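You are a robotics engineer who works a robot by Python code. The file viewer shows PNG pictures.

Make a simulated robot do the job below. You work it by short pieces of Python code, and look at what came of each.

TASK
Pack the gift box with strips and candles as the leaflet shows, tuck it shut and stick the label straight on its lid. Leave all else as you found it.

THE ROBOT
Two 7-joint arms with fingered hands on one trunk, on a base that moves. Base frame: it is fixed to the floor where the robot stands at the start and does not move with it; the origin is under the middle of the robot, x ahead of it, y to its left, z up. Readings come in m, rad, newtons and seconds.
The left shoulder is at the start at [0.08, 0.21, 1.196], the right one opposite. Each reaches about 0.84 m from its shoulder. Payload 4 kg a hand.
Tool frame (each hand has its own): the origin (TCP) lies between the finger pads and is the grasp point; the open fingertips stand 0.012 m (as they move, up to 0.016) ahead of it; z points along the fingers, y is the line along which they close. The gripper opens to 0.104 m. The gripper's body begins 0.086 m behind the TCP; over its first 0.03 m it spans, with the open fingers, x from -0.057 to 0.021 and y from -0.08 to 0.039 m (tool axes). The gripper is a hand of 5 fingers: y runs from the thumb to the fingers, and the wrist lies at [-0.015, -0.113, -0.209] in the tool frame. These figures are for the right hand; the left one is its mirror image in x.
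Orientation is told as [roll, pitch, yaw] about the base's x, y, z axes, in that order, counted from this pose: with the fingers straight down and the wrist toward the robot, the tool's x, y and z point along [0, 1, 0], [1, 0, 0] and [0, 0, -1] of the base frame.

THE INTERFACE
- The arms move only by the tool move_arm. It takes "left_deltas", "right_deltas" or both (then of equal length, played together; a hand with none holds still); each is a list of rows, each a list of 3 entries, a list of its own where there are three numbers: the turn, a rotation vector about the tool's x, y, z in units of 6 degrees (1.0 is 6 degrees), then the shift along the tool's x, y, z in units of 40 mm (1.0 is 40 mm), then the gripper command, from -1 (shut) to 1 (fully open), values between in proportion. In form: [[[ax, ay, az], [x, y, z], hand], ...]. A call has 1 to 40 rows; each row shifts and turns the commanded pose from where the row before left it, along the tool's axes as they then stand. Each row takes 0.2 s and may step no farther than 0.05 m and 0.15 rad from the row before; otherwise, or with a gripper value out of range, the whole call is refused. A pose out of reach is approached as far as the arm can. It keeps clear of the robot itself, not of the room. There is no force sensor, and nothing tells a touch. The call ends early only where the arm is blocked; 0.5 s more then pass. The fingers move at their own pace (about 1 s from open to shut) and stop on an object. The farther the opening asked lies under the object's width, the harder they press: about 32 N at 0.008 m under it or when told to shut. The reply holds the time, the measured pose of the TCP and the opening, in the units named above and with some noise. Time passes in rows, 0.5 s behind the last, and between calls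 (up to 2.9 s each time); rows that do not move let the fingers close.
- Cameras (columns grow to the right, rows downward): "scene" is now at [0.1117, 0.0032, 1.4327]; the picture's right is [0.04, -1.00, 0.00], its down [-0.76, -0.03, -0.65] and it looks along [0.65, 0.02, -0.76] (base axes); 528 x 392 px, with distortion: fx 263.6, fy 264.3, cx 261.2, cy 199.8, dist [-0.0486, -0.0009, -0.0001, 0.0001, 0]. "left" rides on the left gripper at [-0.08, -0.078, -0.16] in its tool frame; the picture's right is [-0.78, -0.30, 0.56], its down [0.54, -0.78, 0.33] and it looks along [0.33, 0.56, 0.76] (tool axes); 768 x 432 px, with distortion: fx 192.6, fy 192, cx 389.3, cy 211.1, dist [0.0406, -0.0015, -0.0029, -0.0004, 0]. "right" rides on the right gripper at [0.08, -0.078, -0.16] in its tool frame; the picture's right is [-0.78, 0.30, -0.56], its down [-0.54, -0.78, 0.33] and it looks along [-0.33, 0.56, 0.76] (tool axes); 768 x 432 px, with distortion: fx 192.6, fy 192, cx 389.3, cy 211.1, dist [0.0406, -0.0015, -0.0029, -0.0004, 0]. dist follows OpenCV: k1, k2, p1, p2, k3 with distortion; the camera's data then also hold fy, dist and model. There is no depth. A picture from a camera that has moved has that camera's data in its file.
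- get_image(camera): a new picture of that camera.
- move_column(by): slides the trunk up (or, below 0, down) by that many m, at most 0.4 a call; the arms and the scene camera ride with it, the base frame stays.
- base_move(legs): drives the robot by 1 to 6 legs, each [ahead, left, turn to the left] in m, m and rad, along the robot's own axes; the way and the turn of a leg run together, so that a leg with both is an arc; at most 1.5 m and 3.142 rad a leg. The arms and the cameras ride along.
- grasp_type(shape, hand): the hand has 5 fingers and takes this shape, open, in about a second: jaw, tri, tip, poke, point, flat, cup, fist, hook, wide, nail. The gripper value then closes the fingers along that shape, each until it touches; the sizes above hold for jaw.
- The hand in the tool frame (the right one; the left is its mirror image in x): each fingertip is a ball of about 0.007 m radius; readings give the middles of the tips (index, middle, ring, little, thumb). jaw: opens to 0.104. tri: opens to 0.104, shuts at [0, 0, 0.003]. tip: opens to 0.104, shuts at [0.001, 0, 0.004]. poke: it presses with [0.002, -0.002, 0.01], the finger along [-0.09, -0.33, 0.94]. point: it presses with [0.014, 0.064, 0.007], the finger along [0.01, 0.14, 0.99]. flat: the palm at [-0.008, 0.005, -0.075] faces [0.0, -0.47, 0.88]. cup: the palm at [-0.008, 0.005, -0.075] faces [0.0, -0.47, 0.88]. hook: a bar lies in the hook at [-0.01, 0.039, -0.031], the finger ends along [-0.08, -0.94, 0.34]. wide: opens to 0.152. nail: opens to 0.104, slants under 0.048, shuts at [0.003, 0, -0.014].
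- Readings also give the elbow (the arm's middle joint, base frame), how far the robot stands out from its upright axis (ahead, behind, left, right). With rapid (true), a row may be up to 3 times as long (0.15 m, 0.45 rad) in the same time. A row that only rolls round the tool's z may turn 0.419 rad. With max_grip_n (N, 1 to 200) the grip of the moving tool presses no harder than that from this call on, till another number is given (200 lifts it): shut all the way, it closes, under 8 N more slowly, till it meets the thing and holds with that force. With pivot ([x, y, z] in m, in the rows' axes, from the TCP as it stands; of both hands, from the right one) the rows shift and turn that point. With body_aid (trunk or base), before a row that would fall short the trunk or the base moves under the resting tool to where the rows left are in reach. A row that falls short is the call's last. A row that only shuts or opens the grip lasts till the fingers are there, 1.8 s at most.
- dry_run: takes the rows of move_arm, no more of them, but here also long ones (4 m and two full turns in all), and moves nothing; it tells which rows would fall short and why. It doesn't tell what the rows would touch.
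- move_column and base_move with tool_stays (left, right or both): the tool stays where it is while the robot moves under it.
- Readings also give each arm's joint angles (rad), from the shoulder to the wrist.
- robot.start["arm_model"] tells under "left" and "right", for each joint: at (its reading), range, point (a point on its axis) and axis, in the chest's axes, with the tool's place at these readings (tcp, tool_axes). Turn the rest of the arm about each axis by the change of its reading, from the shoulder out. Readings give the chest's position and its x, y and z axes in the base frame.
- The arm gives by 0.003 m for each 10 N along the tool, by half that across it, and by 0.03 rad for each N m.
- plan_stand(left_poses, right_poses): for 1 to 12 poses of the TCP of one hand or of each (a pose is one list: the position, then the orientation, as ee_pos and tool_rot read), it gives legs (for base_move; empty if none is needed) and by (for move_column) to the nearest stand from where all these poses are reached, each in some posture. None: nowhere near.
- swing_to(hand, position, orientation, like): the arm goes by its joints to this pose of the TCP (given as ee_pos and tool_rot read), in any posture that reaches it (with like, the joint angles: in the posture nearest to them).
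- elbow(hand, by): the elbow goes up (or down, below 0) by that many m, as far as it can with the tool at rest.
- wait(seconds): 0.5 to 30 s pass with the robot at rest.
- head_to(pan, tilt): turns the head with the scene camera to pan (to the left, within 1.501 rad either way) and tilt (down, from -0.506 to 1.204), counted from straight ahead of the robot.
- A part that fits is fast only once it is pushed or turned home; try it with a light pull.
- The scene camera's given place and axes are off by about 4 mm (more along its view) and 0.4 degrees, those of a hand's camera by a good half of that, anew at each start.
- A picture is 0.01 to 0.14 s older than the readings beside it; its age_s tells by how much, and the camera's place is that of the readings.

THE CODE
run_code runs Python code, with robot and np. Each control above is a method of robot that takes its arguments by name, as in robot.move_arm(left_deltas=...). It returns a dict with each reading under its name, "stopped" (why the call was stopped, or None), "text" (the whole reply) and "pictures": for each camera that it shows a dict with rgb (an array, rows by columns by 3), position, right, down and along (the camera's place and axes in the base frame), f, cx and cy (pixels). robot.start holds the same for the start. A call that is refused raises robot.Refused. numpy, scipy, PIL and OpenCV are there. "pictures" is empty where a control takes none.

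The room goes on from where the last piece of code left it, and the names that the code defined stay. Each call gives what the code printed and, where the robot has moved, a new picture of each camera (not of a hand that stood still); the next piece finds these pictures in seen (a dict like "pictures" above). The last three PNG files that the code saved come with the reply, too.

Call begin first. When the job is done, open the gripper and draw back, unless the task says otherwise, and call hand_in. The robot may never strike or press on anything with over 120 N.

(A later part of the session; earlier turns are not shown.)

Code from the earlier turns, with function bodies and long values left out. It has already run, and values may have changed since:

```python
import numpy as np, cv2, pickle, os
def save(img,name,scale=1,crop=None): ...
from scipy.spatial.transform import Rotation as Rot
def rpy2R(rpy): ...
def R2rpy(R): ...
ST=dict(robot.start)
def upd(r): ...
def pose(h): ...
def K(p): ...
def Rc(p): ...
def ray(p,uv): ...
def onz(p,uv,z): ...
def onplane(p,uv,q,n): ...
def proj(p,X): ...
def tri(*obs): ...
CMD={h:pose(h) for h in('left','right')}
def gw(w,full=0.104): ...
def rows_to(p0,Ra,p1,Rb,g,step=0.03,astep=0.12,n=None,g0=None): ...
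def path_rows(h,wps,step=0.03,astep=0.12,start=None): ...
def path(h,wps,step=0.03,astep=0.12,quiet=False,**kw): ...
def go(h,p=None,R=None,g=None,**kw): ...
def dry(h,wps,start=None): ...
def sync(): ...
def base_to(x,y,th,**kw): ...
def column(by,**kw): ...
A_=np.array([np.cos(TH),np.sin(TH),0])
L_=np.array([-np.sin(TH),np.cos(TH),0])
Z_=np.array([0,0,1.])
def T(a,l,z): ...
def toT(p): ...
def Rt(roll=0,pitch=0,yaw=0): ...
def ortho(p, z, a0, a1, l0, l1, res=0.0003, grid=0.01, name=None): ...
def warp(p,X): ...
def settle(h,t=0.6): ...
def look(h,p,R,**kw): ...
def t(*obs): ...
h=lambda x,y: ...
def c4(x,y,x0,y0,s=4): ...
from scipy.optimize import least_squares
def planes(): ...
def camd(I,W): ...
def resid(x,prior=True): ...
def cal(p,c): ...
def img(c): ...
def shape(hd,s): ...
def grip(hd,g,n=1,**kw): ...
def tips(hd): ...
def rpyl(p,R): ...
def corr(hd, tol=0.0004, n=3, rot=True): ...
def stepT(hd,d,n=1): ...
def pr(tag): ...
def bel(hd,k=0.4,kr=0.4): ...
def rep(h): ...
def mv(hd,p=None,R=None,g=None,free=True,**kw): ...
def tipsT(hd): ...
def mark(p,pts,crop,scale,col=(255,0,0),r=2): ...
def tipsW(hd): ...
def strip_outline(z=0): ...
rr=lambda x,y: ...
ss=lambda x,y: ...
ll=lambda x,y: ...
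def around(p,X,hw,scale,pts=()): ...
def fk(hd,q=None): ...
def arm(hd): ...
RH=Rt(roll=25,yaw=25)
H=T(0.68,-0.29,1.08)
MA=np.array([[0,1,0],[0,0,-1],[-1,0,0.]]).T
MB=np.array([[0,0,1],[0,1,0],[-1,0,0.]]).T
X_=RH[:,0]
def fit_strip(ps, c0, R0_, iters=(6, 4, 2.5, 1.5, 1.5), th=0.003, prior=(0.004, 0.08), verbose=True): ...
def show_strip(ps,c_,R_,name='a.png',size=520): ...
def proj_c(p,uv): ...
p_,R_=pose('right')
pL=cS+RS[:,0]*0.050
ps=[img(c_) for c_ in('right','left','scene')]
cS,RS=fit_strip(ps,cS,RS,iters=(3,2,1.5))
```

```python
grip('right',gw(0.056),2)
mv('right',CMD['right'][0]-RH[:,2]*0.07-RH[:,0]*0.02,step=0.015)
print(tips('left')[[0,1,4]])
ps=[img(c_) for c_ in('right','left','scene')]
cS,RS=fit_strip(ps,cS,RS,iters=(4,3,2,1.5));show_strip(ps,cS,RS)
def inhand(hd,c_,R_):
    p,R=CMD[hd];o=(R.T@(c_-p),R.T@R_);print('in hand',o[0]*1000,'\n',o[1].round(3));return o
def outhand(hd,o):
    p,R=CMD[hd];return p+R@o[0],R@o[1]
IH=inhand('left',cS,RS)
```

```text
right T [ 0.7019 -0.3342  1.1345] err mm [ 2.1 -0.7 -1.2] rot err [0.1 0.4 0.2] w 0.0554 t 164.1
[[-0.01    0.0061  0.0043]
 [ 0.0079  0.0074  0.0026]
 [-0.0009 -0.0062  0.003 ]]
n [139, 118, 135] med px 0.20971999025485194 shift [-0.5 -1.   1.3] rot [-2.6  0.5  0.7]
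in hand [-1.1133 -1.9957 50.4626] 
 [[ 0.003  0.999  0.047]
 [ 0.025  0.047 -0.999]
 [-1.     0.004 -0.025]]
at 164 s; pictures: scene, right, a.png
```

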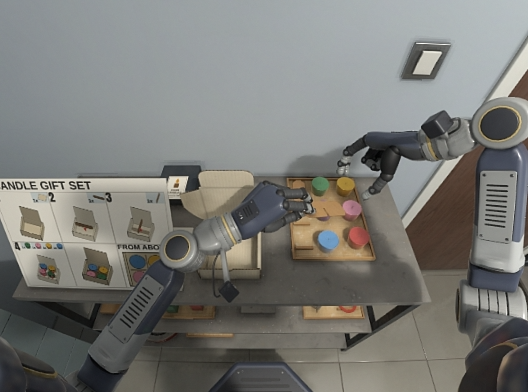

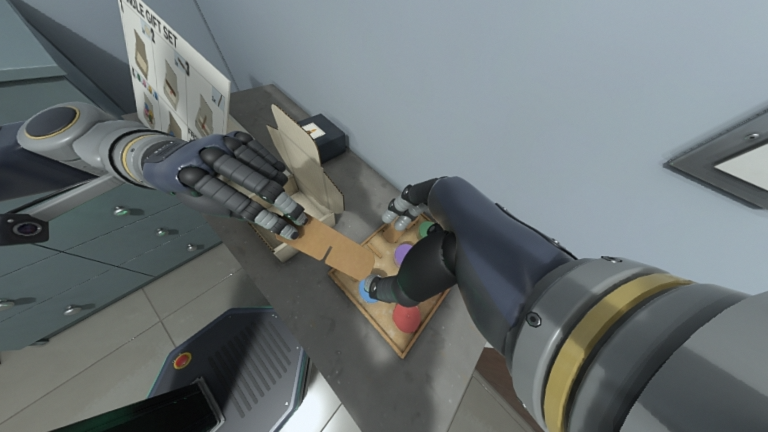

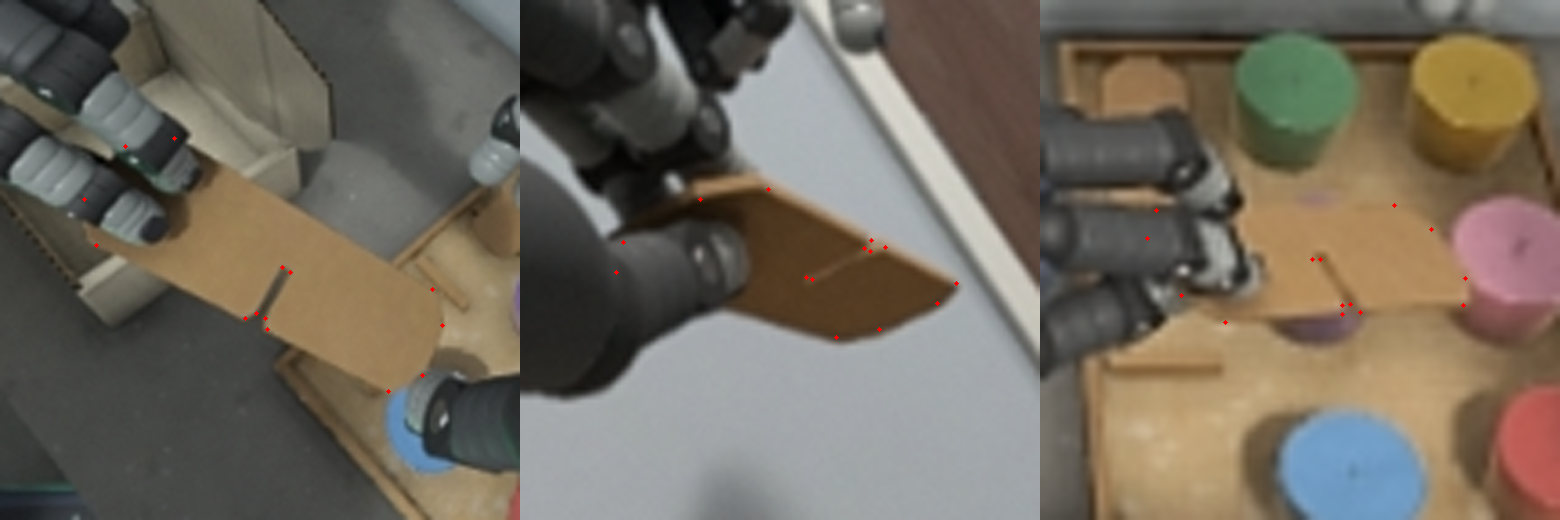

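```python
mv('left',None,RH@MB,astep=0.08);arm('left')
cS,RS=outhand('left',IH)
grip('right',gw(0.026),1)
ps=[img(c_) for c_ in('right','left','scene')]
cS,RS=fit_strip(ps,cS,RS,iters=(4,3,2,1.5));IH=inhand('left',cS,RS)
RG=np.array([RS[:,0],-RS[:,2],RS[:,1]]).T;print(np.linalg.det(RG),np.degrees(Rot.from_matrix(RG@RH.T).magnitude()))
pG=cS+RS@np.array([-0.018,-0.011,0])
mv('right',pG-RG[:,2]*0.035,RG,step=0.015)
ps=[img(c_) for c_ in('right','left','scene')]
cS,RS=fit_strip(ps,cS,RS,iters=(3,2,1.5));show_strip(ps,cS,RS)
```

```text
left T [ 0.6531 -0.2368  1.1048] err mm [-0.  -0.3 -2. ] rot err [ 0.1 -0.1 -0.7] w 0.0 t 169.2
left q [1.328, -0.065, -2.159, 2.178, -0.44, -1.035, 1.606] elbow [0.305 0.056 0.986] j6 [ 0.467 -0.105  1.182] j7 [ 0.526 -0.134  1.158]
n [133, 135, 143] med px 0.2295845335820389 shift [0.9 2.2 0.9] rot [ 3.6  1.9 -1.6]
in hand [ 1.1612 -2.7286 49.521 ] 
 [[-0.025  1.    -0.016]
 [ 0.058 -0.014 -0.998]
 [-0.998 -0.026 -0.058]]
1.0000000000000016 3.92998403315862
right T [ 0.6833 -0.3115  1.1175] err mm [-0.9 -0.   0.4] rot err [ 0.2 -0.4 -0. ] w 0.0266 t 171.8
n [111, 139, 147] med px 0.2232725814880274 shift [ 0.   0.8 -0.3] rot [-0.4  0.6  0.1]
at 172 s; pictures: scene, right, left, a.png
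```

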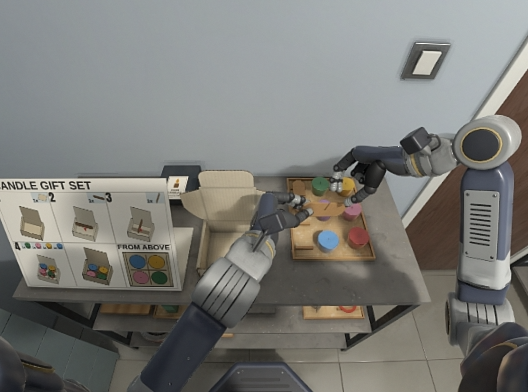

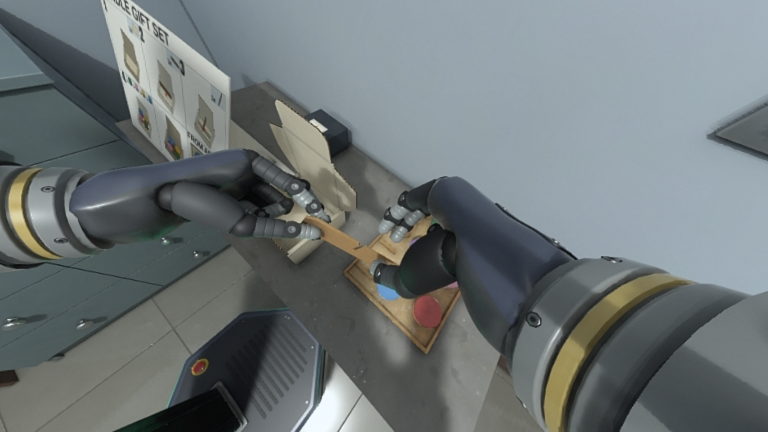

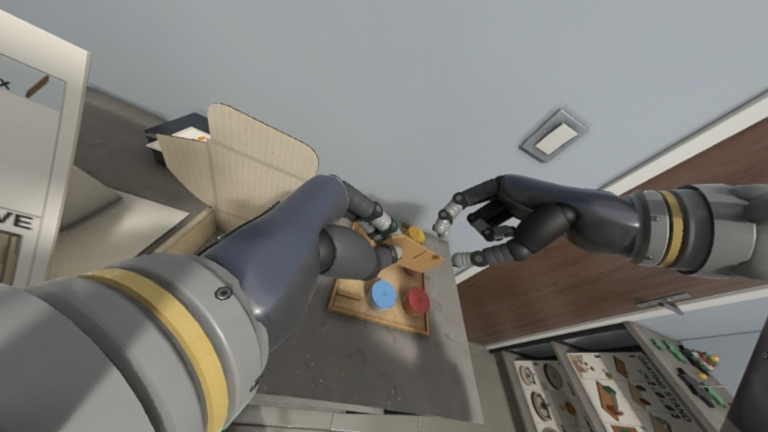

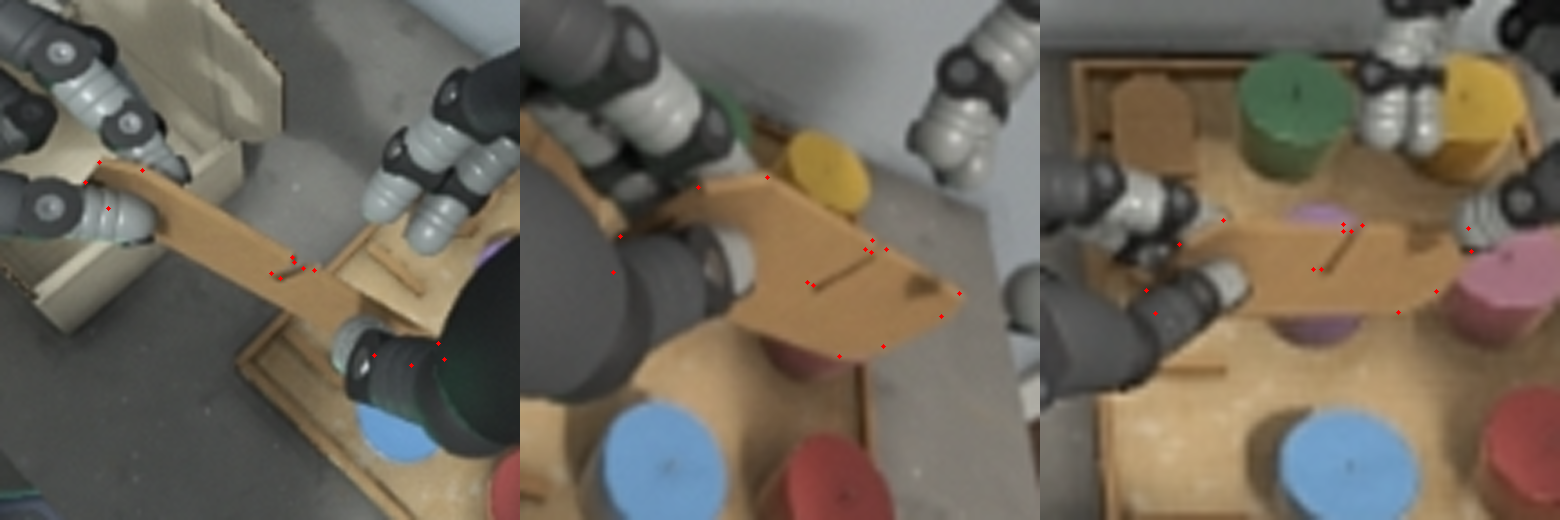

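```python
RG=np.array([RS[:,0],-RS[:,2],RS[:,1]]).T
pG=cS+RS@np.array([-0.018,-0.011,0])
mv('right',pG,RG,step=0.01)
print('right tips in strip frame',((tipsW('right')-cS)@RS*1000).round(1)[[0,1,4]])
grip('right',gw(0.009),2)
a=img('right')
grip('right',-1,3,max_grip_n=12);rep('right');print(tips('right')[[0,1,4]])
tp=tips('right')
ps=[img(c_) for c_ in('right','left','scene')]
cS,RS=fit_strip(ps,cS,RS,iters=(3,2,1.5));show_strip(ps,cS,RS)
if tp[0,1]-tp[4,1]>0.009:
    grip('left',gw(0.03),2)
    mv('left',CMD['left'][0]-CMD['left'][1][:,2]*0.05,step=0.015)
    ps=[img(c_) for c_ in('right','left','scene')]
    cS,RS=fit_strip(ps,cS,RS,iters=(4,3,2,1.5));show_strip(ps,cS,RS,'b.png');IH=inhand('right',cS,RS);print(tips('right')[[0,1,4]])
```

```text
right T [ 0.6767 -0.2968  1.0851] err mm [-0.4  0.3  0. ] rot err [ 0.  -0.3  0.1] w 0.0266 t 173.5
right tips in strip frame [[ -8.5  -7.  -19.8]
 [-26.8  -6.7 -20. ]
 [-17.8  -8.7  21.4]]
right T [ 0.6765 -0.2968  1.0851] err mm [-0.4  0.2  0. ] rot err [ 0.  -0.2  0.1] w 0.0013 t 176.3
[[ 0.0075  0.0057  0.0033]
 [-0.0085  0.0059  0.0046]
 [-0.0006 -0.0064  0.0022]]
n [93, 111, 127] med px 0.2422216807797533 shift [ 0.1 -1.3  1. ] rot [0.8 0.5 1.1]
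left T [ 0.6342 -0.1943  1.1281] err mm [0.  1.2 1. ] rot err [ 0.1 -0.1  0.1] w 0.0287 t 179.9
n [117, 142, 145] med px 0.2471076667674882 shift [-1.   2.2 -1.3] rot [ 2.7  0.5 -0.6]
in hand [16.9003  0.4442 11.8978] 
 [[ 1.    -0.008  0.02 ]
 [ 0.019 -0.062 -0.998]
 [ 0.009  0.998 -0.061]]
[[ 0.0086  0.0062  0.0041]
 [-0.0085  0.0059  0.0046]
 [-0.0006 -0.0064  0.0022]]
at 180 s; pictures: scene, right, left, a.png, b.png
```

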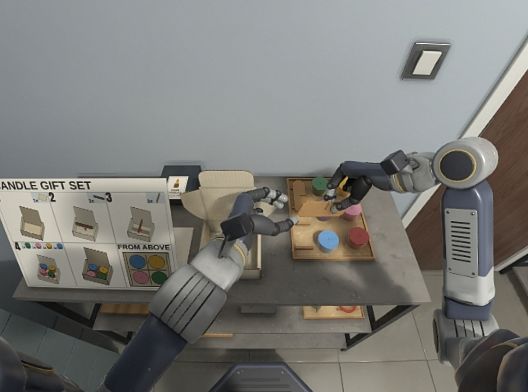

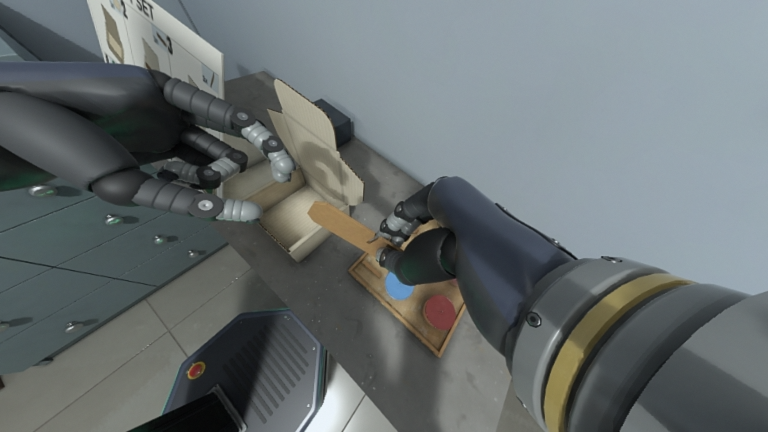

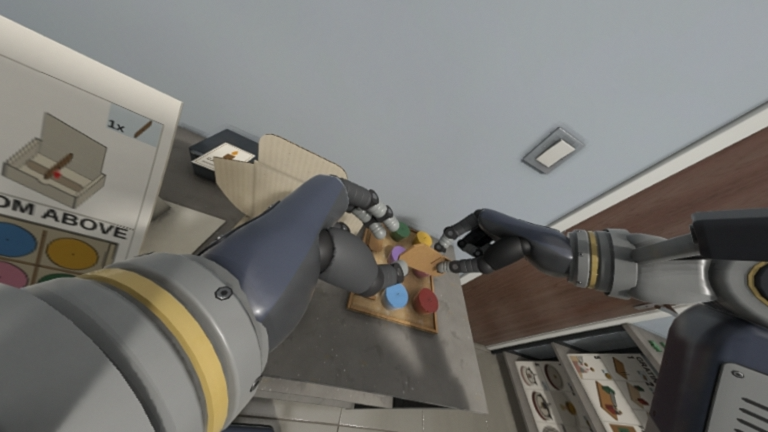

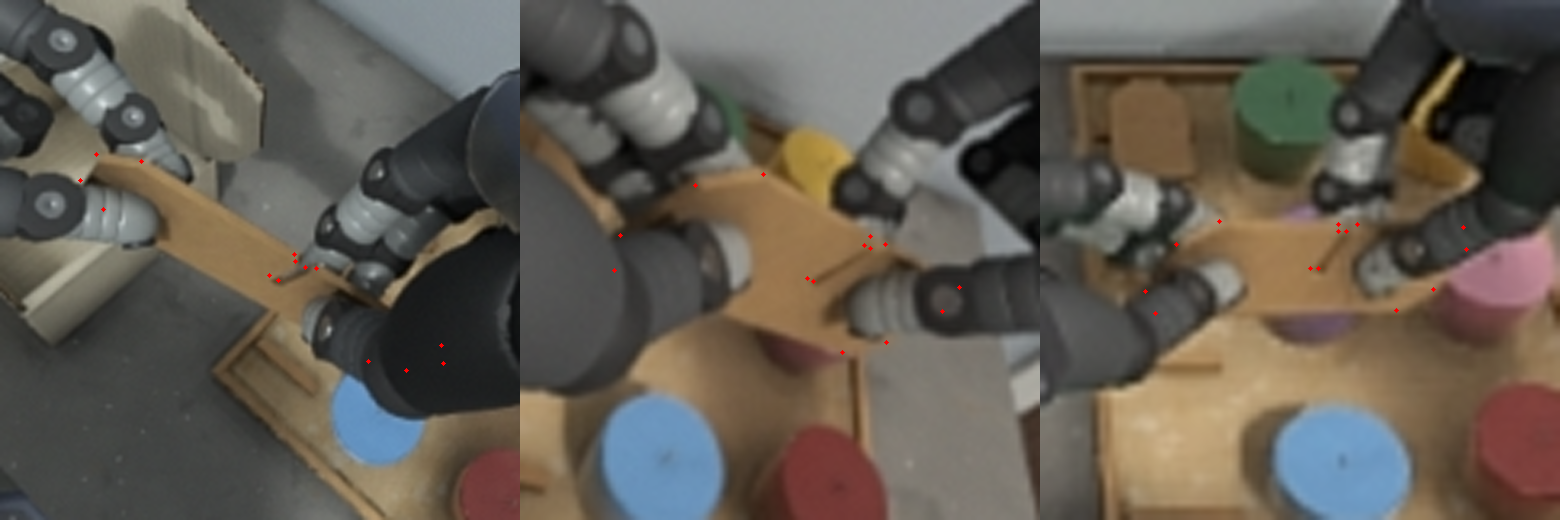

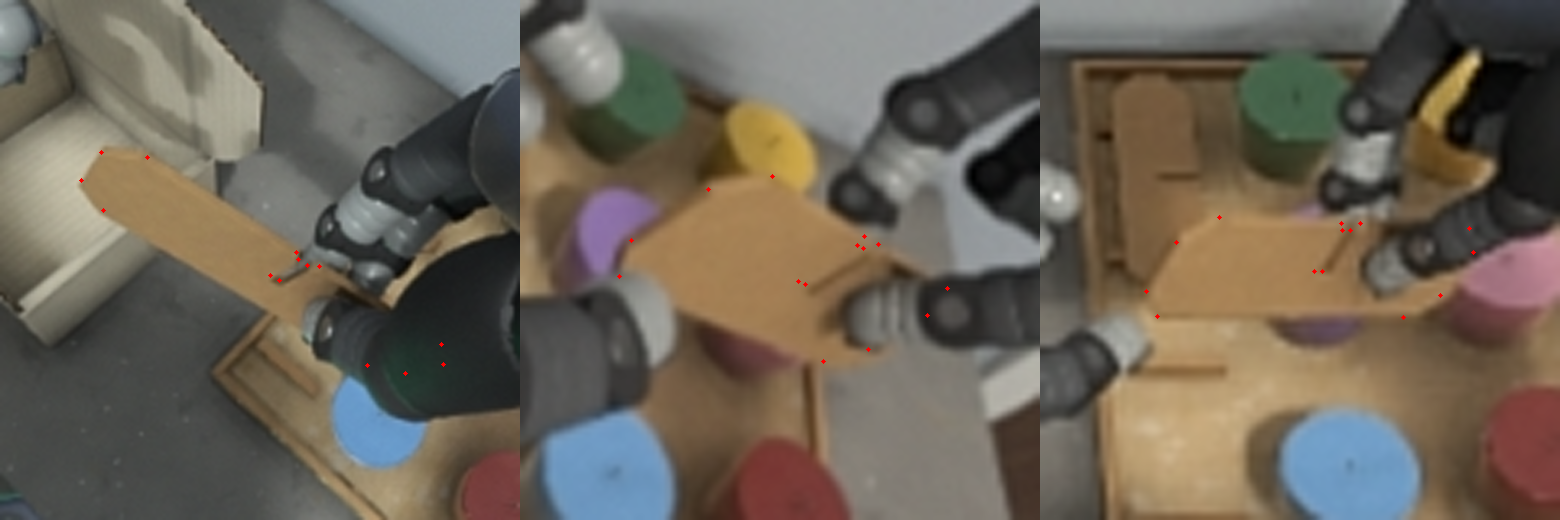

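```python
path('left',[(T(0.60,-0.05,1.20),Rt(roll=-40,yaw=0)),(T(0.52,0.14,1.20),Rt(yaw=-30))]);arm('left')
def tohand(p,hd,meas=True):
    o,R=pose(hd) if meas else CMD[hd]
    q=dict(p);q['position']=R.T@(p['position']-o)
    for k in('right','down','along'): q[k]=R.T@p[k]
    return q
HV=[]
mv('right',T(0.66,-0.22,1.12),Rt(yaw=60))
for l_,r_ in[(-0.15,0),(-0.15,14),(-0.15,-14)]:
    mv('right',T(0.62,l_,1.14),Rt(pitch=r_,yaw=90));settle('right')
    HV.append(tohand(img('scene'),'right'))
    if r_==0: HV0=tohand(img('right'),'right');HVL=tohand(img('left'),'right')
ps=[HV0,HVL]+HV
c1,R1_=fit_strip(ps,IH[0],IH[1],iters=(4,3,2,1.5));print(c1*1000,R1_.round(3));show_strip(ps[:2],c1,R1_);show_strip(ps[2:],c1,R1_,'b.png')
```

```text
left T [0.5212 0.1391 1.1993] err mm [ 1.2 -0.9 -0.7] rot err [-0.1 -0.1 -0.1] w 0.0287 t 185.2
left q [1.695, 1.286, -0.66, 2.26, 1.936, -1.792, 0.066] elbow [0.274 0.341 1.185] j6 [0.426 0.21  1.409] j7 [0.463 0.188 1.354]
right T [ 0.6616 -0.2179  1.1186] err mm [ 1.6  2.1 -1.4] rot err [ 0.3  0.3 -0.4] w 0.0 t 187.7
right T [ 0.6213 -0.1495  1.1411] err mm [1.3 0.5 1.1] rot err [-0.1  0.1 -0.3] w 0.0 t 190.3
right T [ 0.6205 -0.1498  1.1401] err mm [0.5 0.2 0.1] rot err [-0.  -0.   0.2] w 0.001 t 192.5
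right T [ 0.6205 -0.1506  1.1404] err mm [ 0.5 -0.6  0.4] rot err [0.2 0.1 0. ] w 0.0015 t 195.0
n [57, 125, 165, 142, 152] med px 0.30663572078800944 shift [ 2.6 -1.8  2. ] rot [ 5.4 -1.  -1.7]
[19.5929 -1.407  10.0335] [[ 1.     0.024  0.001]
 [ 0.005 -0.155 -0.988]
 [-0.023  0.988 -0.155]]
at 196 s; pictures: scene, right, left, a.png, b.png
```

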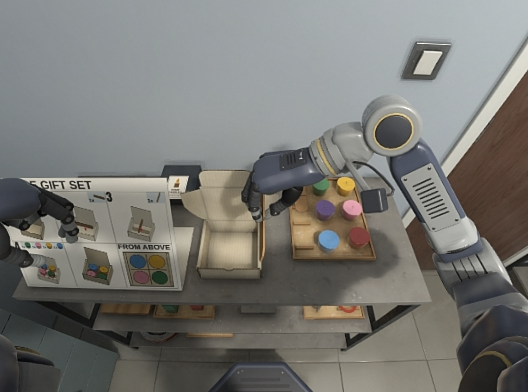

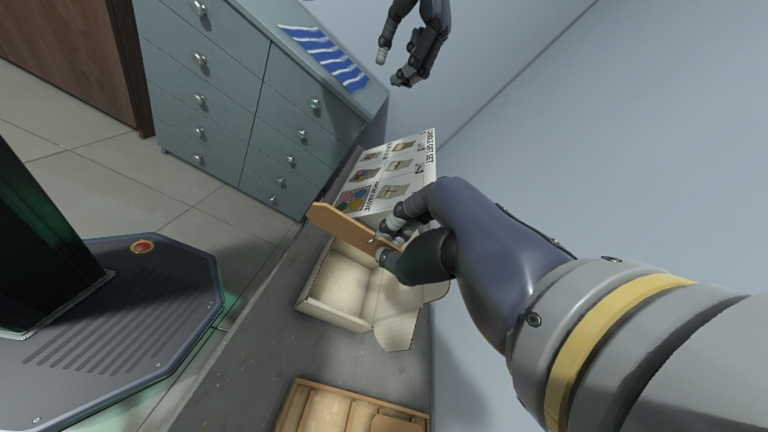

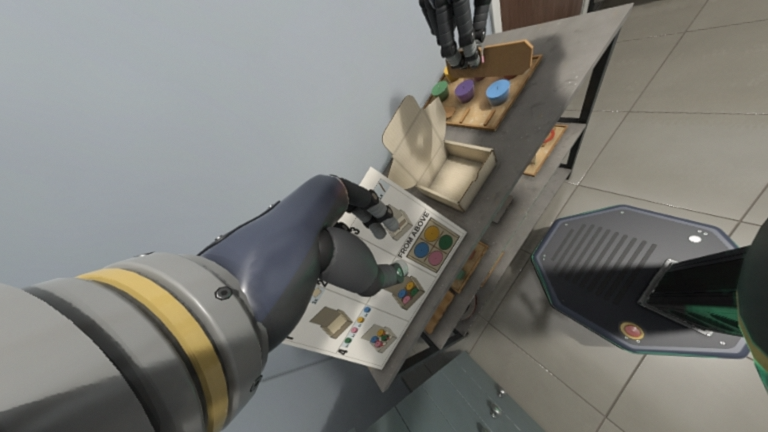

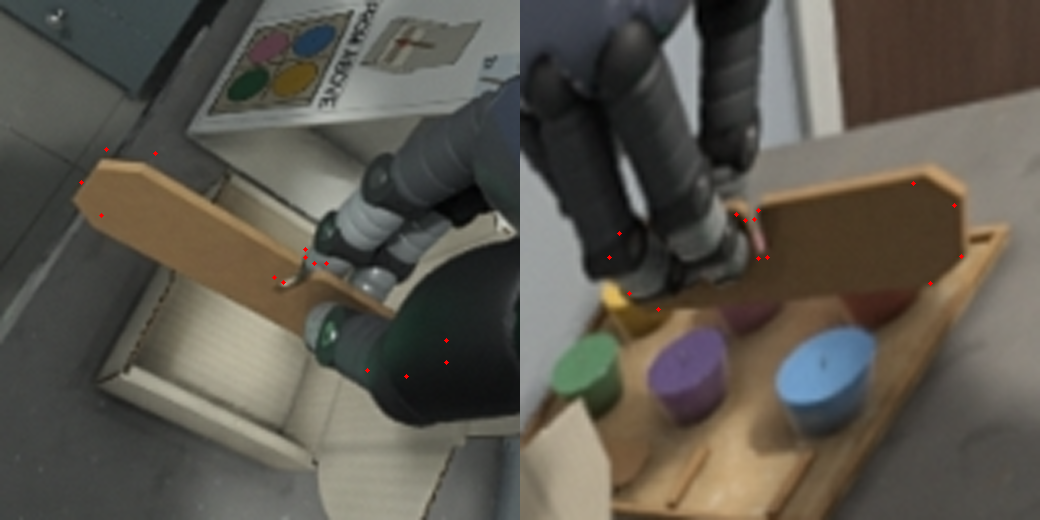

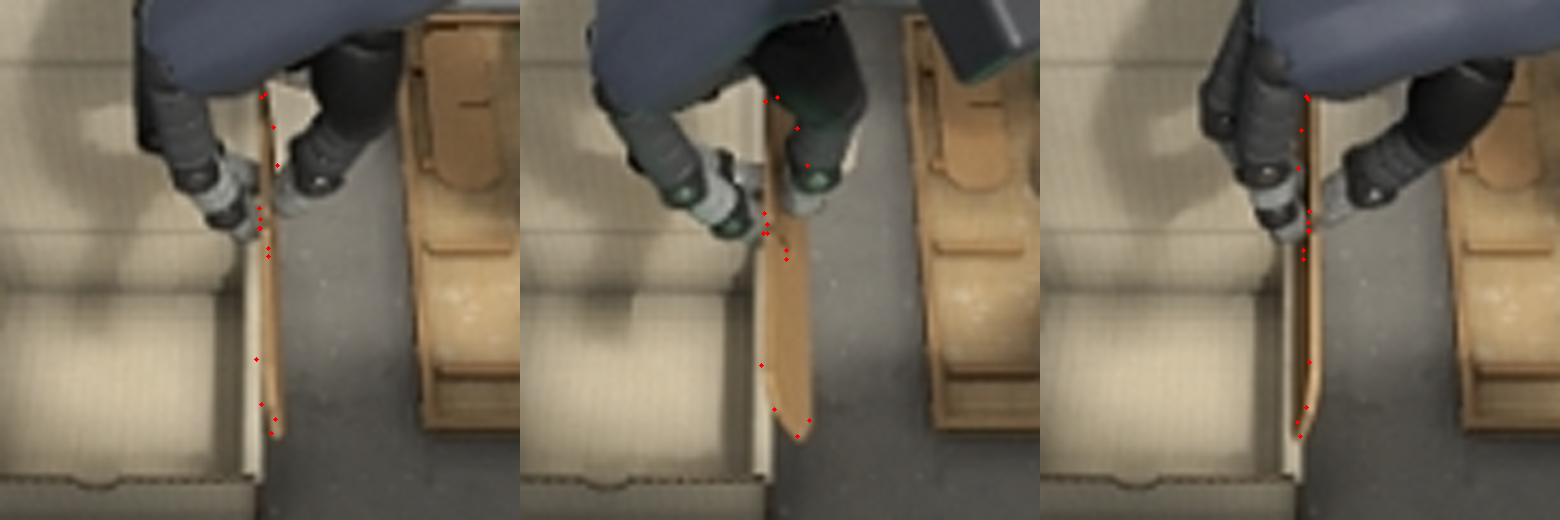

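```python
HV=[]
cam=toT(img('scene')['position']);print(cam)
for r_ in(0,12,-12):
    pt=np.array([0.56,-0.36,1.12]);yw=90+np.degrees(np.arctan2(pt[1]-cam[1],pt[0]-cam[0]))
    mv('right',T(*pt),Rt(pitch=r_,yaw=yw));settle('right')
    HV.append(tohand(img('scene'),'right'))
    if r_==0: HV0=tohand(img('right'),'right');HVL=tohand(img('left'),'right')
ps=[HV0,HVL]+HV
c1,R1_=fit_strip(ps,IH[0],IH[1],iters=(4,3,2,1.5));print(c1*1000,R1_.round(3));show_strip(ps[:2],c1,R1_);show_strip(ps[2:],c1,R1_,'b.png')
```

```text
[ 0.3538 -0.1488  1.5167]
right T [ 0.5599 -0.36    1.1194] err mm [-0.1 -0.  -0.6] rot err [-0.2  0.2  0.3] w 0.0014 t 198.5
right T [ 0.5589 -0.3596  1.1198] err mm [-1.1  0.4 -0.2] rot err [ 0.  -0.2 -0.2] w 0.0014 t 200.7
right T [ 0.5591 -0.36    1.1196] err mm [-0.9  0.  -0.4] rot err [0.  0.1 0. ] w 0.0005 t 203.1
n [110, 0, 165, 149, 149] med px 0.27803324514914524 shift [ 0.2 -4.8  3.5] rot [ 0.8 -2.8 -3.2]
[17.2196 -2.7098  6.9398] [[ 0.998  0.048 -0.03 ]
 [-0.026 -0.076 -0.997]
 [-0.05   0.996 -0.074]]
at 204 s; pictures: scene, right, a.png, b.png
```

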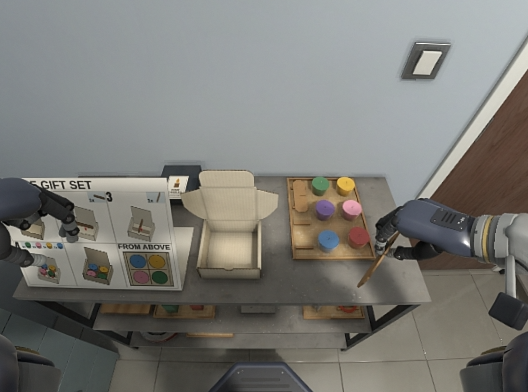

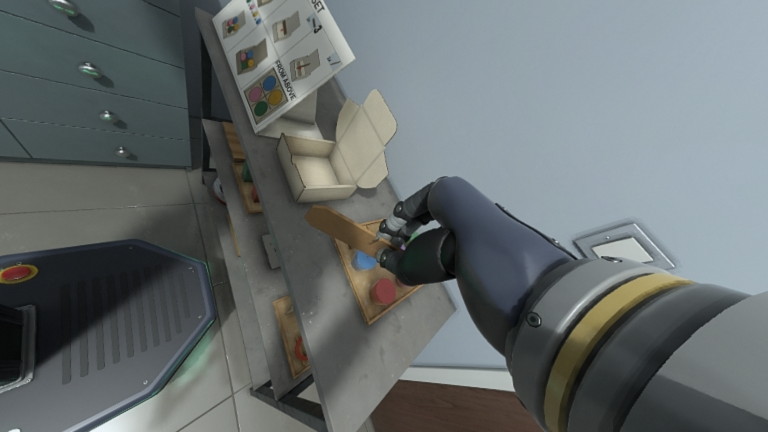

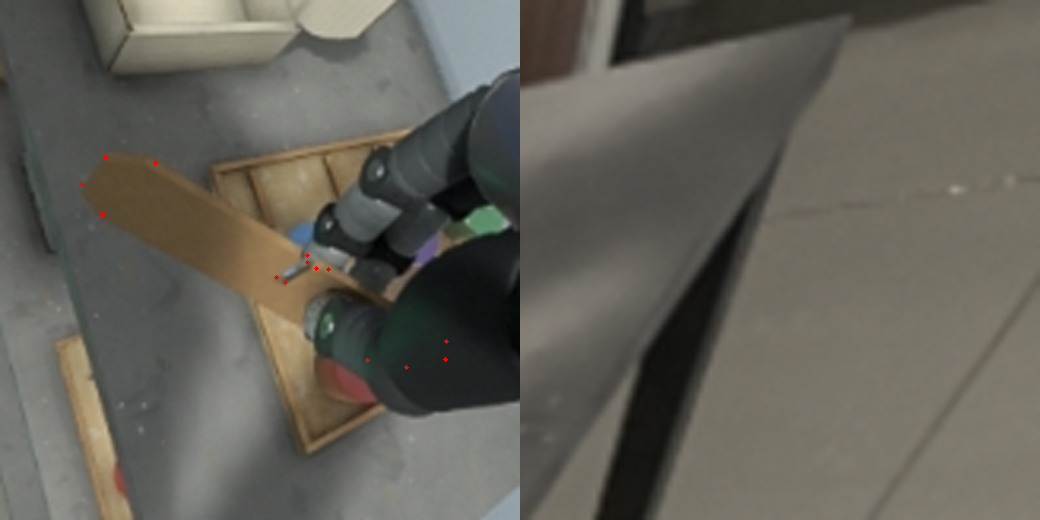

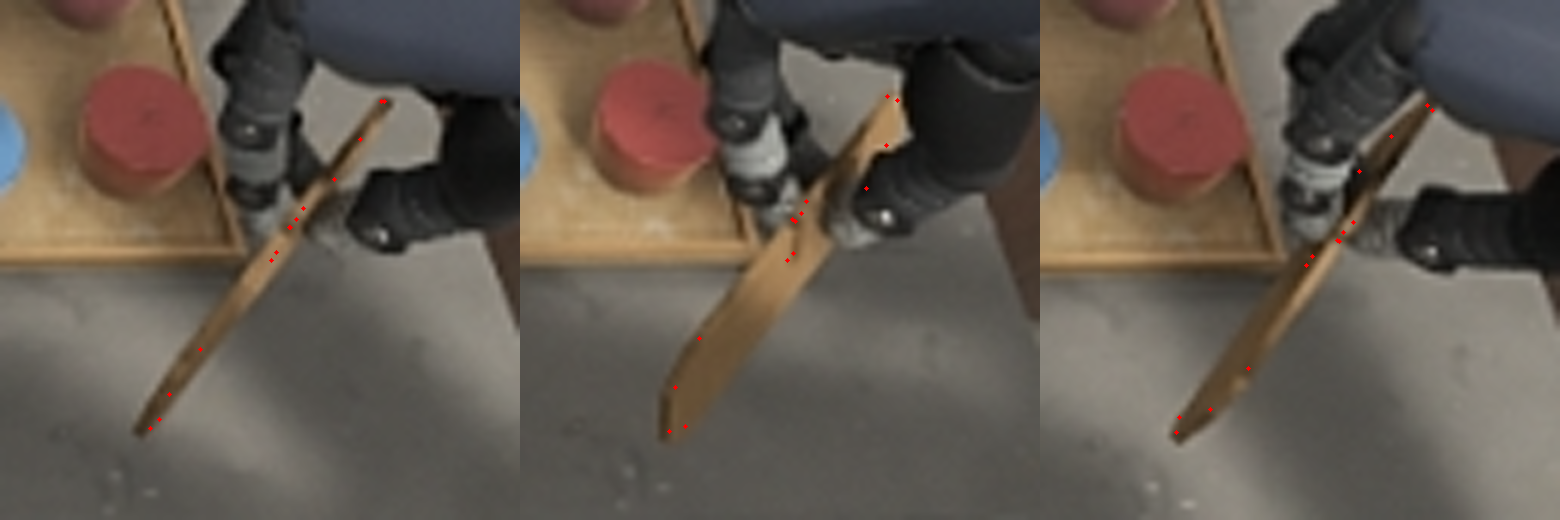

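```python
def orth(M):
    u,_,vt=np.linalg.svd(M);return u@vt
MG=np.array([[1,0,0],[0,0,1],[0,-1,0.]]).T   # strip axes in the hand, slot up
IH=(np.array([0.0175,-0.0008,0.0108]),Rot.from_rotvec(np.radians([4.0,-0.5,0.3])).as_matrix()@MG);print(IH[1].round(3))
def hand_for(c_,R_,o):
    R=R_@o[1].T;return c_-R@o[0],R
RA=np.array([L_,-Z_,-A_]).T;print(np.linalg.det(RA))
BC=np.array([0.690,-0.0705])
mv('right',T(0.62,-0.22,1.06),Rt(yaw=20))
p_,R_=hand_for(T(*BC,0.95),RA,IH);mv('right',p_,R_,step=0.02);arm('right')
mv('left',T(0.66,0.13,1.20),Rt(yaw=-35))
ps=[img(c_) for c_ in('right','left','scene')]
cS,RS=fit_strip(ps,T(*BC,0.95),RA,iters=(3,2,1.5));show_strip(ps,cS,RS)
save(np.hstack([ortho(p,0.905,0.59,0.80,-0.17,0.03,res=0.0004) for p in ps]),'b.png')
```

```text
[[ 1.    -0.009  0.006]
 [ 0.005 -0.07  -0.998]
 [ 0.009  0.998 -0.07 ]]
0.9999999999999999
right T [ 0.6193 -0.2209  1.06  ] err mm [-0.7 -0.9  0. ] rot err [-0.3 -0.1 -0.1] w 0.0005 t 205.9
right T [ 0.6908 -0.0879  0.9612] err mm [0.7 0.2 0.5] rot err [ 0.3 -0.1  0.2] w 0.0008 t 208.8
right q [0.093, 0.867, -1.41, 1.703, 0.161, -1.649, 1.368] elbow [ 0.547 -0.398  1.087] j6 [ 0.559 -0.106  1.161] j7 [ 0.605 -0.105  1.109]
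left T [0.6613 0.1317 1.2002] err mm [1.3 1.7 0.2] rot err [-0.1  0.1 -0. ] w 0.0287 t 211.1
n [100, 96, 17] med px 0.02553570124033752 shift [-0.1  0.1  0.1] rot [-0.  -1.6 -2.6]
at 211 s; pictures: scene, right, left, a.png, b.png
```

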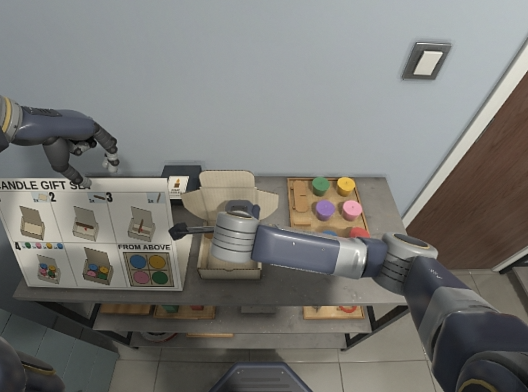

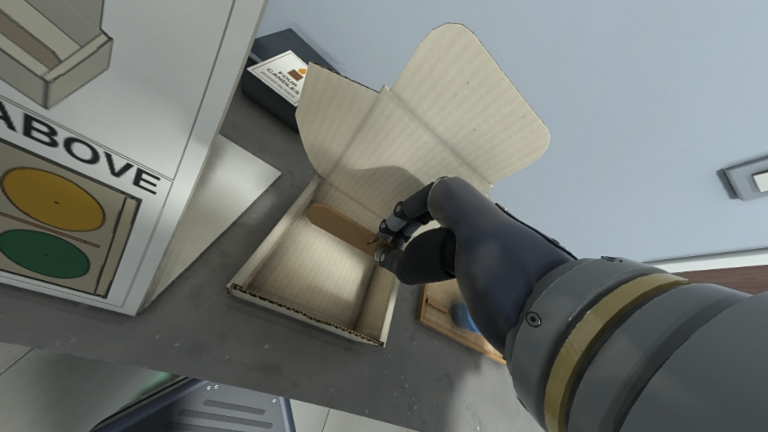

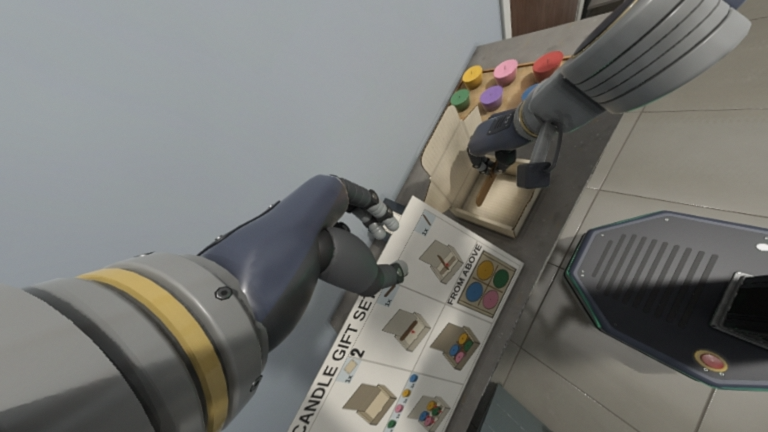

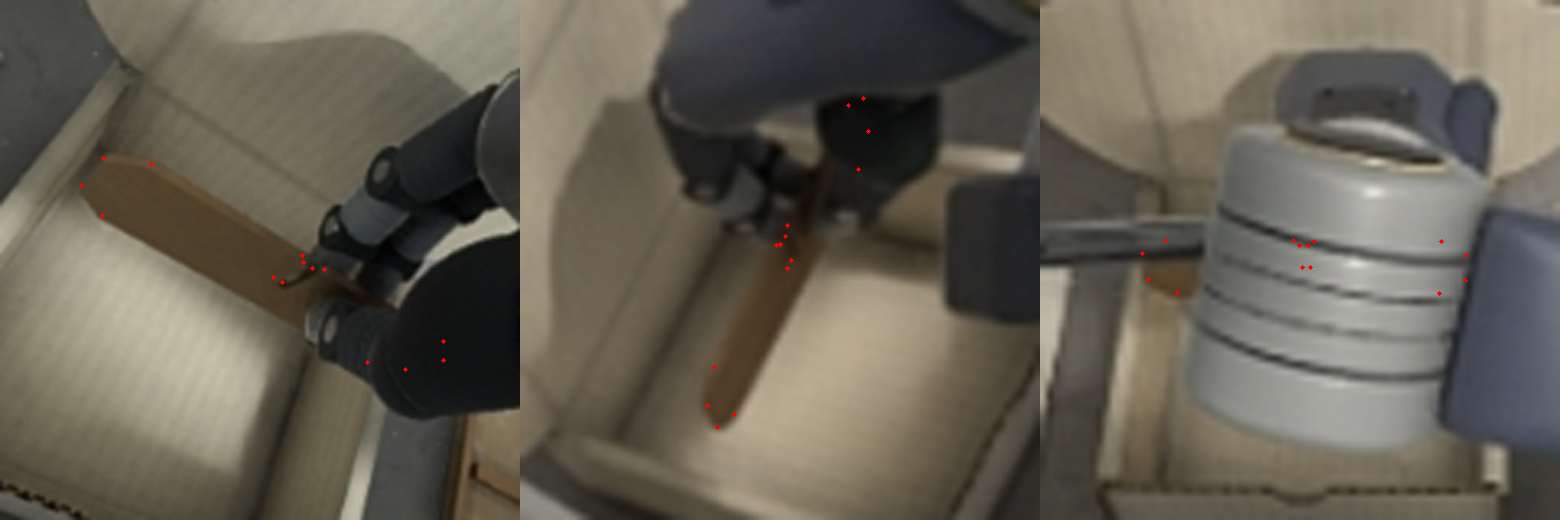

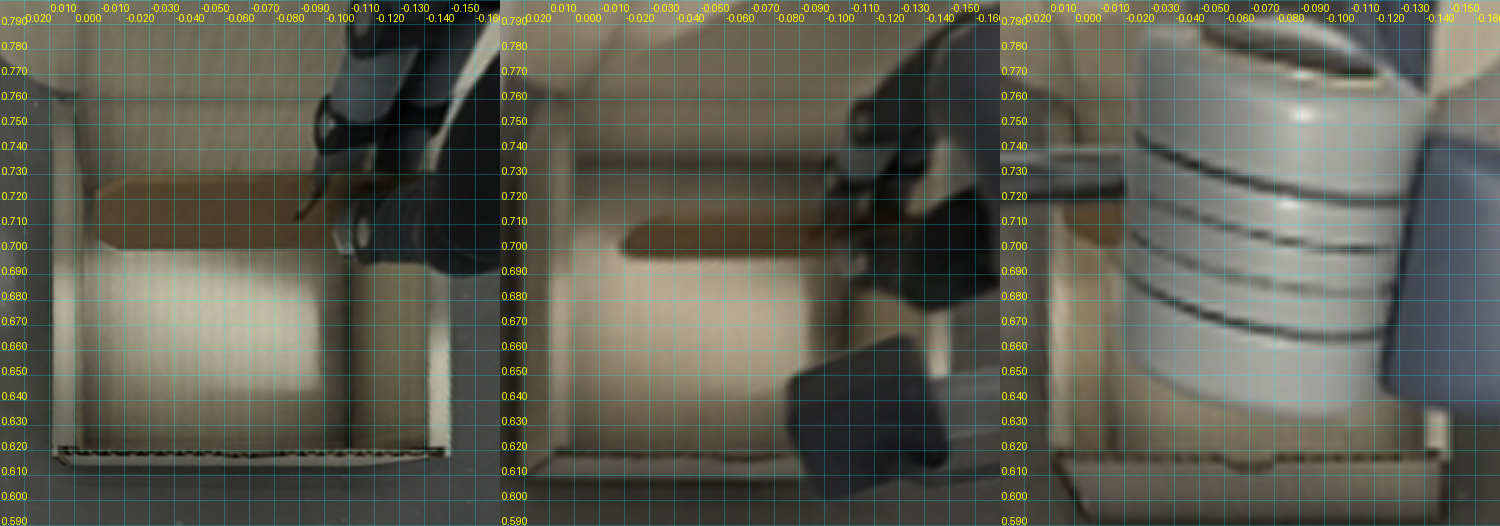

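```python
def crop(p,c,s): return mark(p,[],c,s)
def shift_of(a,b,box):
    x0,y0,x1,y1=box
    f=lambda p:cv2.cvtColor(p['rgb'].astype(np.float32)/255,cv2.COLOR_RGB2Lab)
    return None
ims=[];pics=[]
for z in(0.90,0.868,0.865,0.863,0.8615):
    p_,R_=hand_for(T(*BC,z),RA,IH);mv('right',p_,R_,step=0.008,free=z>0.866)
    a=img('right');pics.append(a);print(z,tips('right')[[0,1,4]].ravel()*1000)
    ims.append(mark(a,outhand('right',IH)[0]+strip_outline()@outhand('right',IH)[1].T,(290,185,410,285),4.2))
save(np.vstack([np.hstack(ims[:3]),np.hstack(ims[3:]+[cv2.resize(around(img('left'),T(*BC,0.86),35,7),ims[0].shape[1::-1])])]),'a.png')
```

```text
right T [ 0.6911 -0.0877  0.9114] err mm [1.  0.4 0.7] rot err [-0.2 -0.3  0.1] w 0.0 t 213.5
0.9 [ 8.3  5.7  2.5 -8.8  5.7  3.8  0.2 -8.1  3.1]
right T [ 0.6887 -0.0874  0.8772] err mm [-1.4  0.7 -1.5] rot err [ 0.3 -0.1  0.1] w 0.0 t 215.6
0.868 [ 8.7  5.   4.2 -8.8  5.7  3.8  0.6 -7.3  3.3]
right T [ 0.6901 -0.0887  0.8765] err mm [-0.1 -0.6  0.8] rot err [ 0.3 -0.1  0.1] w 0.0 t 216.7
0.865 [ 7.8  6.4  4.  -8.8  5.7  3.8  0.1 -7.7  2.9]
right T [ 0.6914 -0.0896  0.875 ] err mm [ 1.3 -1.5  1.3] rot err [ 0.3 -0.1  0.1] w 0.0 t 218.4
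0.863 [ 7.8  6.4  4.  -8.8  5.7  3.8  0.1 -7.7  2.9]
right T [ 0.691  -0.0885  0.8728] err mm [ 0.9 -0.4  0.6] rot err [ 0.3 -0.1  0.1] w 0.0 t 219.3
0.8615 [ 7.8  6.4  4.  -8.8  5.7  3.8  0.1 -7.7  2.9]
at 219 s; pictures: scene, right, a.png
```

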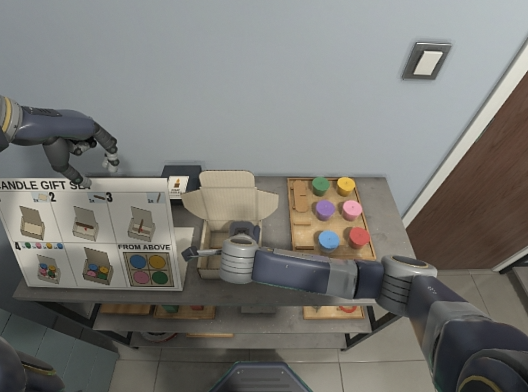

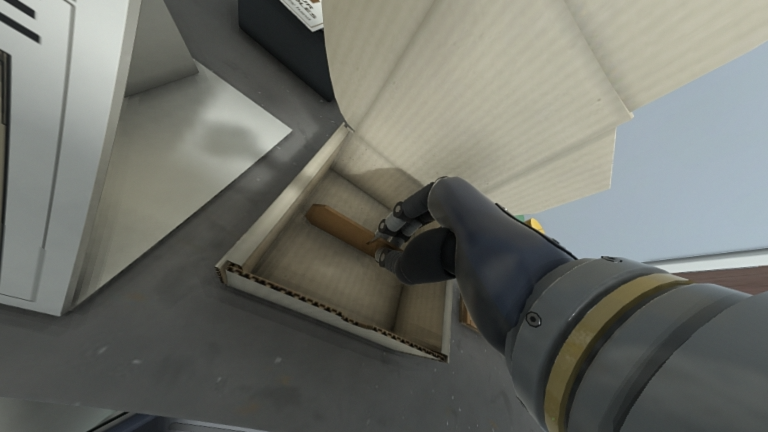

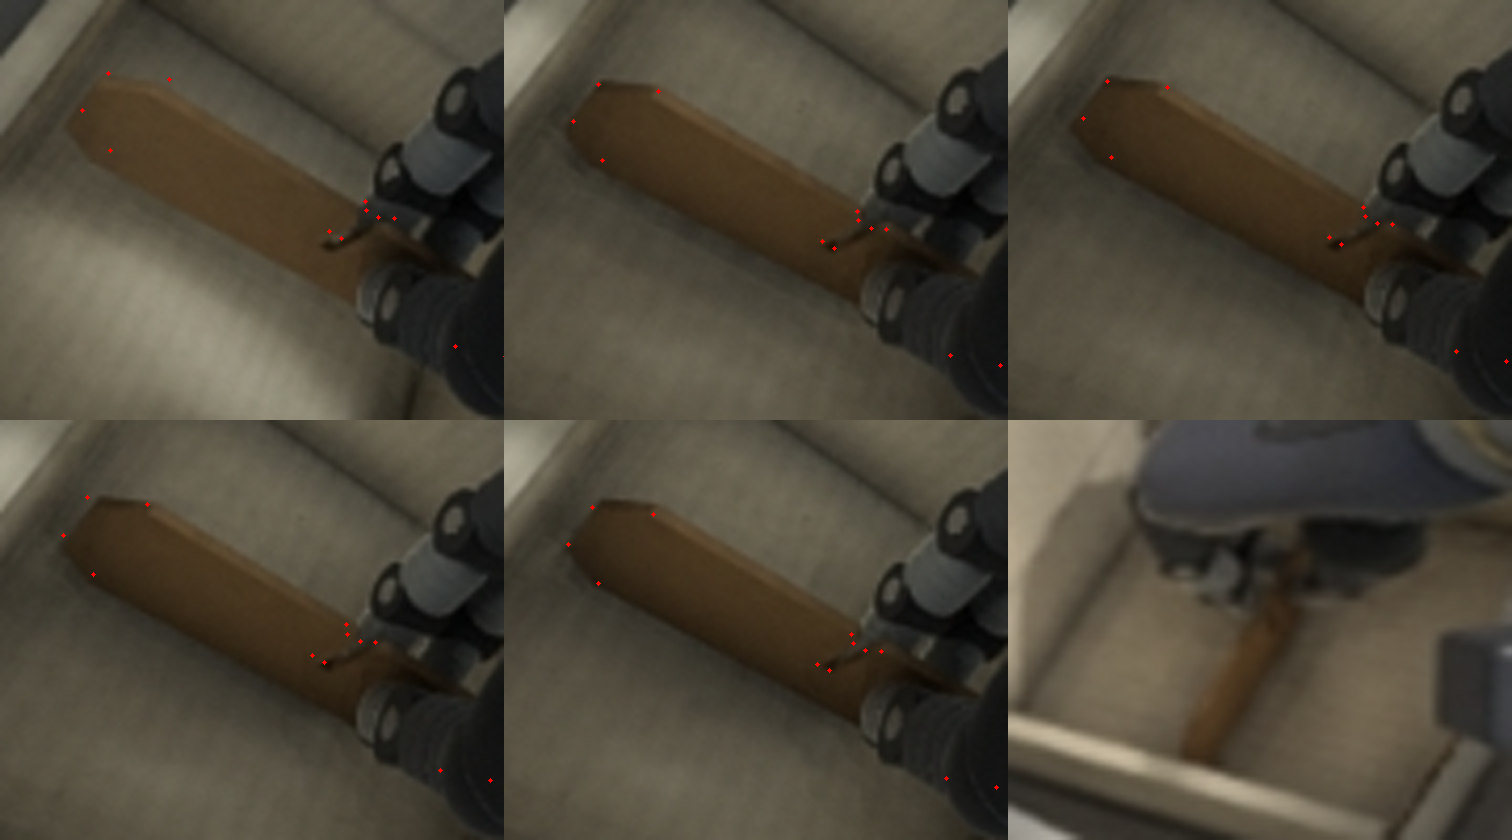

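```python
def ecc(a,b,poly,mode=cv2.MOTION_TRANSLATION):
    def f(p):
        x=p['rgb'].astype(np.float32);return cv2.GaussianBlur(np.log(x[...,0]+8)-np.log(x[...,2]+8),(0,0),1.0)
    m=np.zeros(a['rgb'].shape[:2],np.uint8);cv2.fillPoly(m,[np.array(poly,np.int32)],1)
    W=np.eye(2,3,dtype=np.float32)
    try: cc,W=cv2.findTransformECC(f(a),f(b),W,mode,(3,50,1e-5),m,1)
    except Exception as e: return None
    return W[:,2].round(2)
endpoly=[(300,214),(312,198),(330,202),(345,212),(335,238),(308,225)]
for p in pics: print(ecc(pics[1],p,endpoly))
for z in(0.8605,0.8595):
    p_,R_=hand_for(T(*BC,z),RA,IH);mv('right',p_,R_,free=False)
    a=img('right');pics.append(a);print(z,ecc(pics[1],a,endpoly),tips('right')[[0,1,4]].ravel()*1000)
save(np.hstack([crop(p,(290,185,410,285),4.2) for p in pics[-3:]]),'a.png')
```

```text
[ 0.87 -0.8 ]
[0. 0.]
[ 0.48 -0.69]
[ 0.42 -0.71]
[ 0.47 -0.41]
right T [ 0.6912 -0.0884  0.8725] err mm [ 1.  -0.3  1.3] rot err [ 0.3 -0.1  0.1] w 0.0 t 220.2
0.8605 [ 0.62 -0.55] [ 7.8  6.4  4.  -8.8  5.7  3.8 -0.4 -6.7  2.6]
right T [ 0.6912 -0.0884  0.8724] err mm [ 1.  -0.3  2.2] rot err [ 0.3 -0.1  0.1] w 0.0 t 221.1
0.8595 [ 0.61 -0.5 ] [ 7.8  6.4  4.  -8.8  5.7  3.8 -0.4 -6.7  2.6]
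at 221 s; pictures: scene, a.png
```

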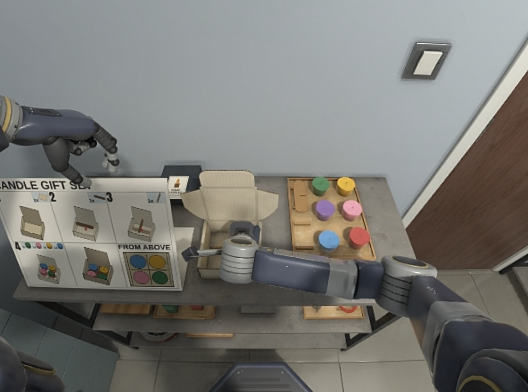

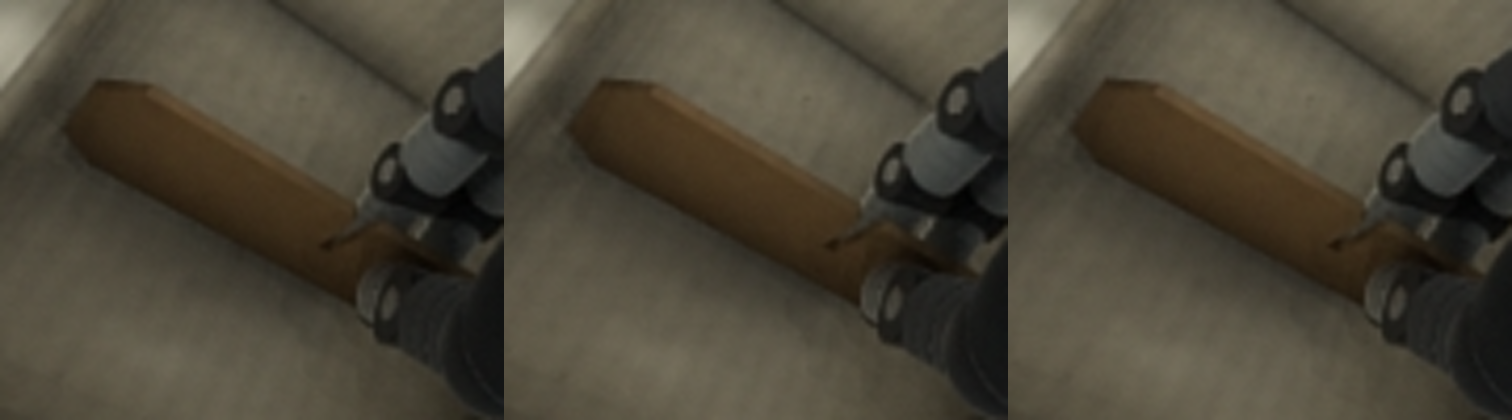

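```python
p_,R_=hand_for(T(*BC,0.8612),RA,IH);mv('right',p_,R_,free=False)
ims=[crop(img('right'),(290,185,410,285),4.2)]
grip('right',gw(0.0055),3);settle('right',1.0);rep('right');print(tips('right')[[0,1,4]].ravel()*1000)
a=img('right');ims.append(crop(a,(290,185,410,285),4.2));print(ecc(pics[-1],a,endpoly))
grip('right',gw(0.009),3);settle('right',1.0);rep('right');print(tips('right')[[0,1,4]].ravel()*1000)
a=img('right');ims.append(crop(a,(290,185,410,285),4.2));print(ecc(pics[-1],a,endpoly))
save(np.hstack(ims),'a.png')
```

```text
right T [ 0.691  -0.0885  0.8726] err mm [ 0.9 -0.4  0.7] rot err [ 0.1 -0.1  0.2] w 0.0 t 222.0
right T [ 0.6918 -0.0893  0.8725] err mm [ 1.6 -1.3  0.6] rot err [ 0.1 -0.1  0.2] w 0.0055 t 224.5
[  9.3  10.4   4.3  -9.7  10.1   3.7   0.6 -10.8   3. ]
[-0.06 -0.23]
right T [ 0.6918 -0.0893  0.8724] err mm [ 1.6 -1.3  0.5] rot err [ 0.1 -0.1  0.2] w 0.0072 t 226.3
[  8.9  11.8   4.7  -9.1  11.4   3.8  -0.7 -12.4   2.5]
[ 0.02 -0.2 ]
at 226 s; pictures: scene, right, a.png
```

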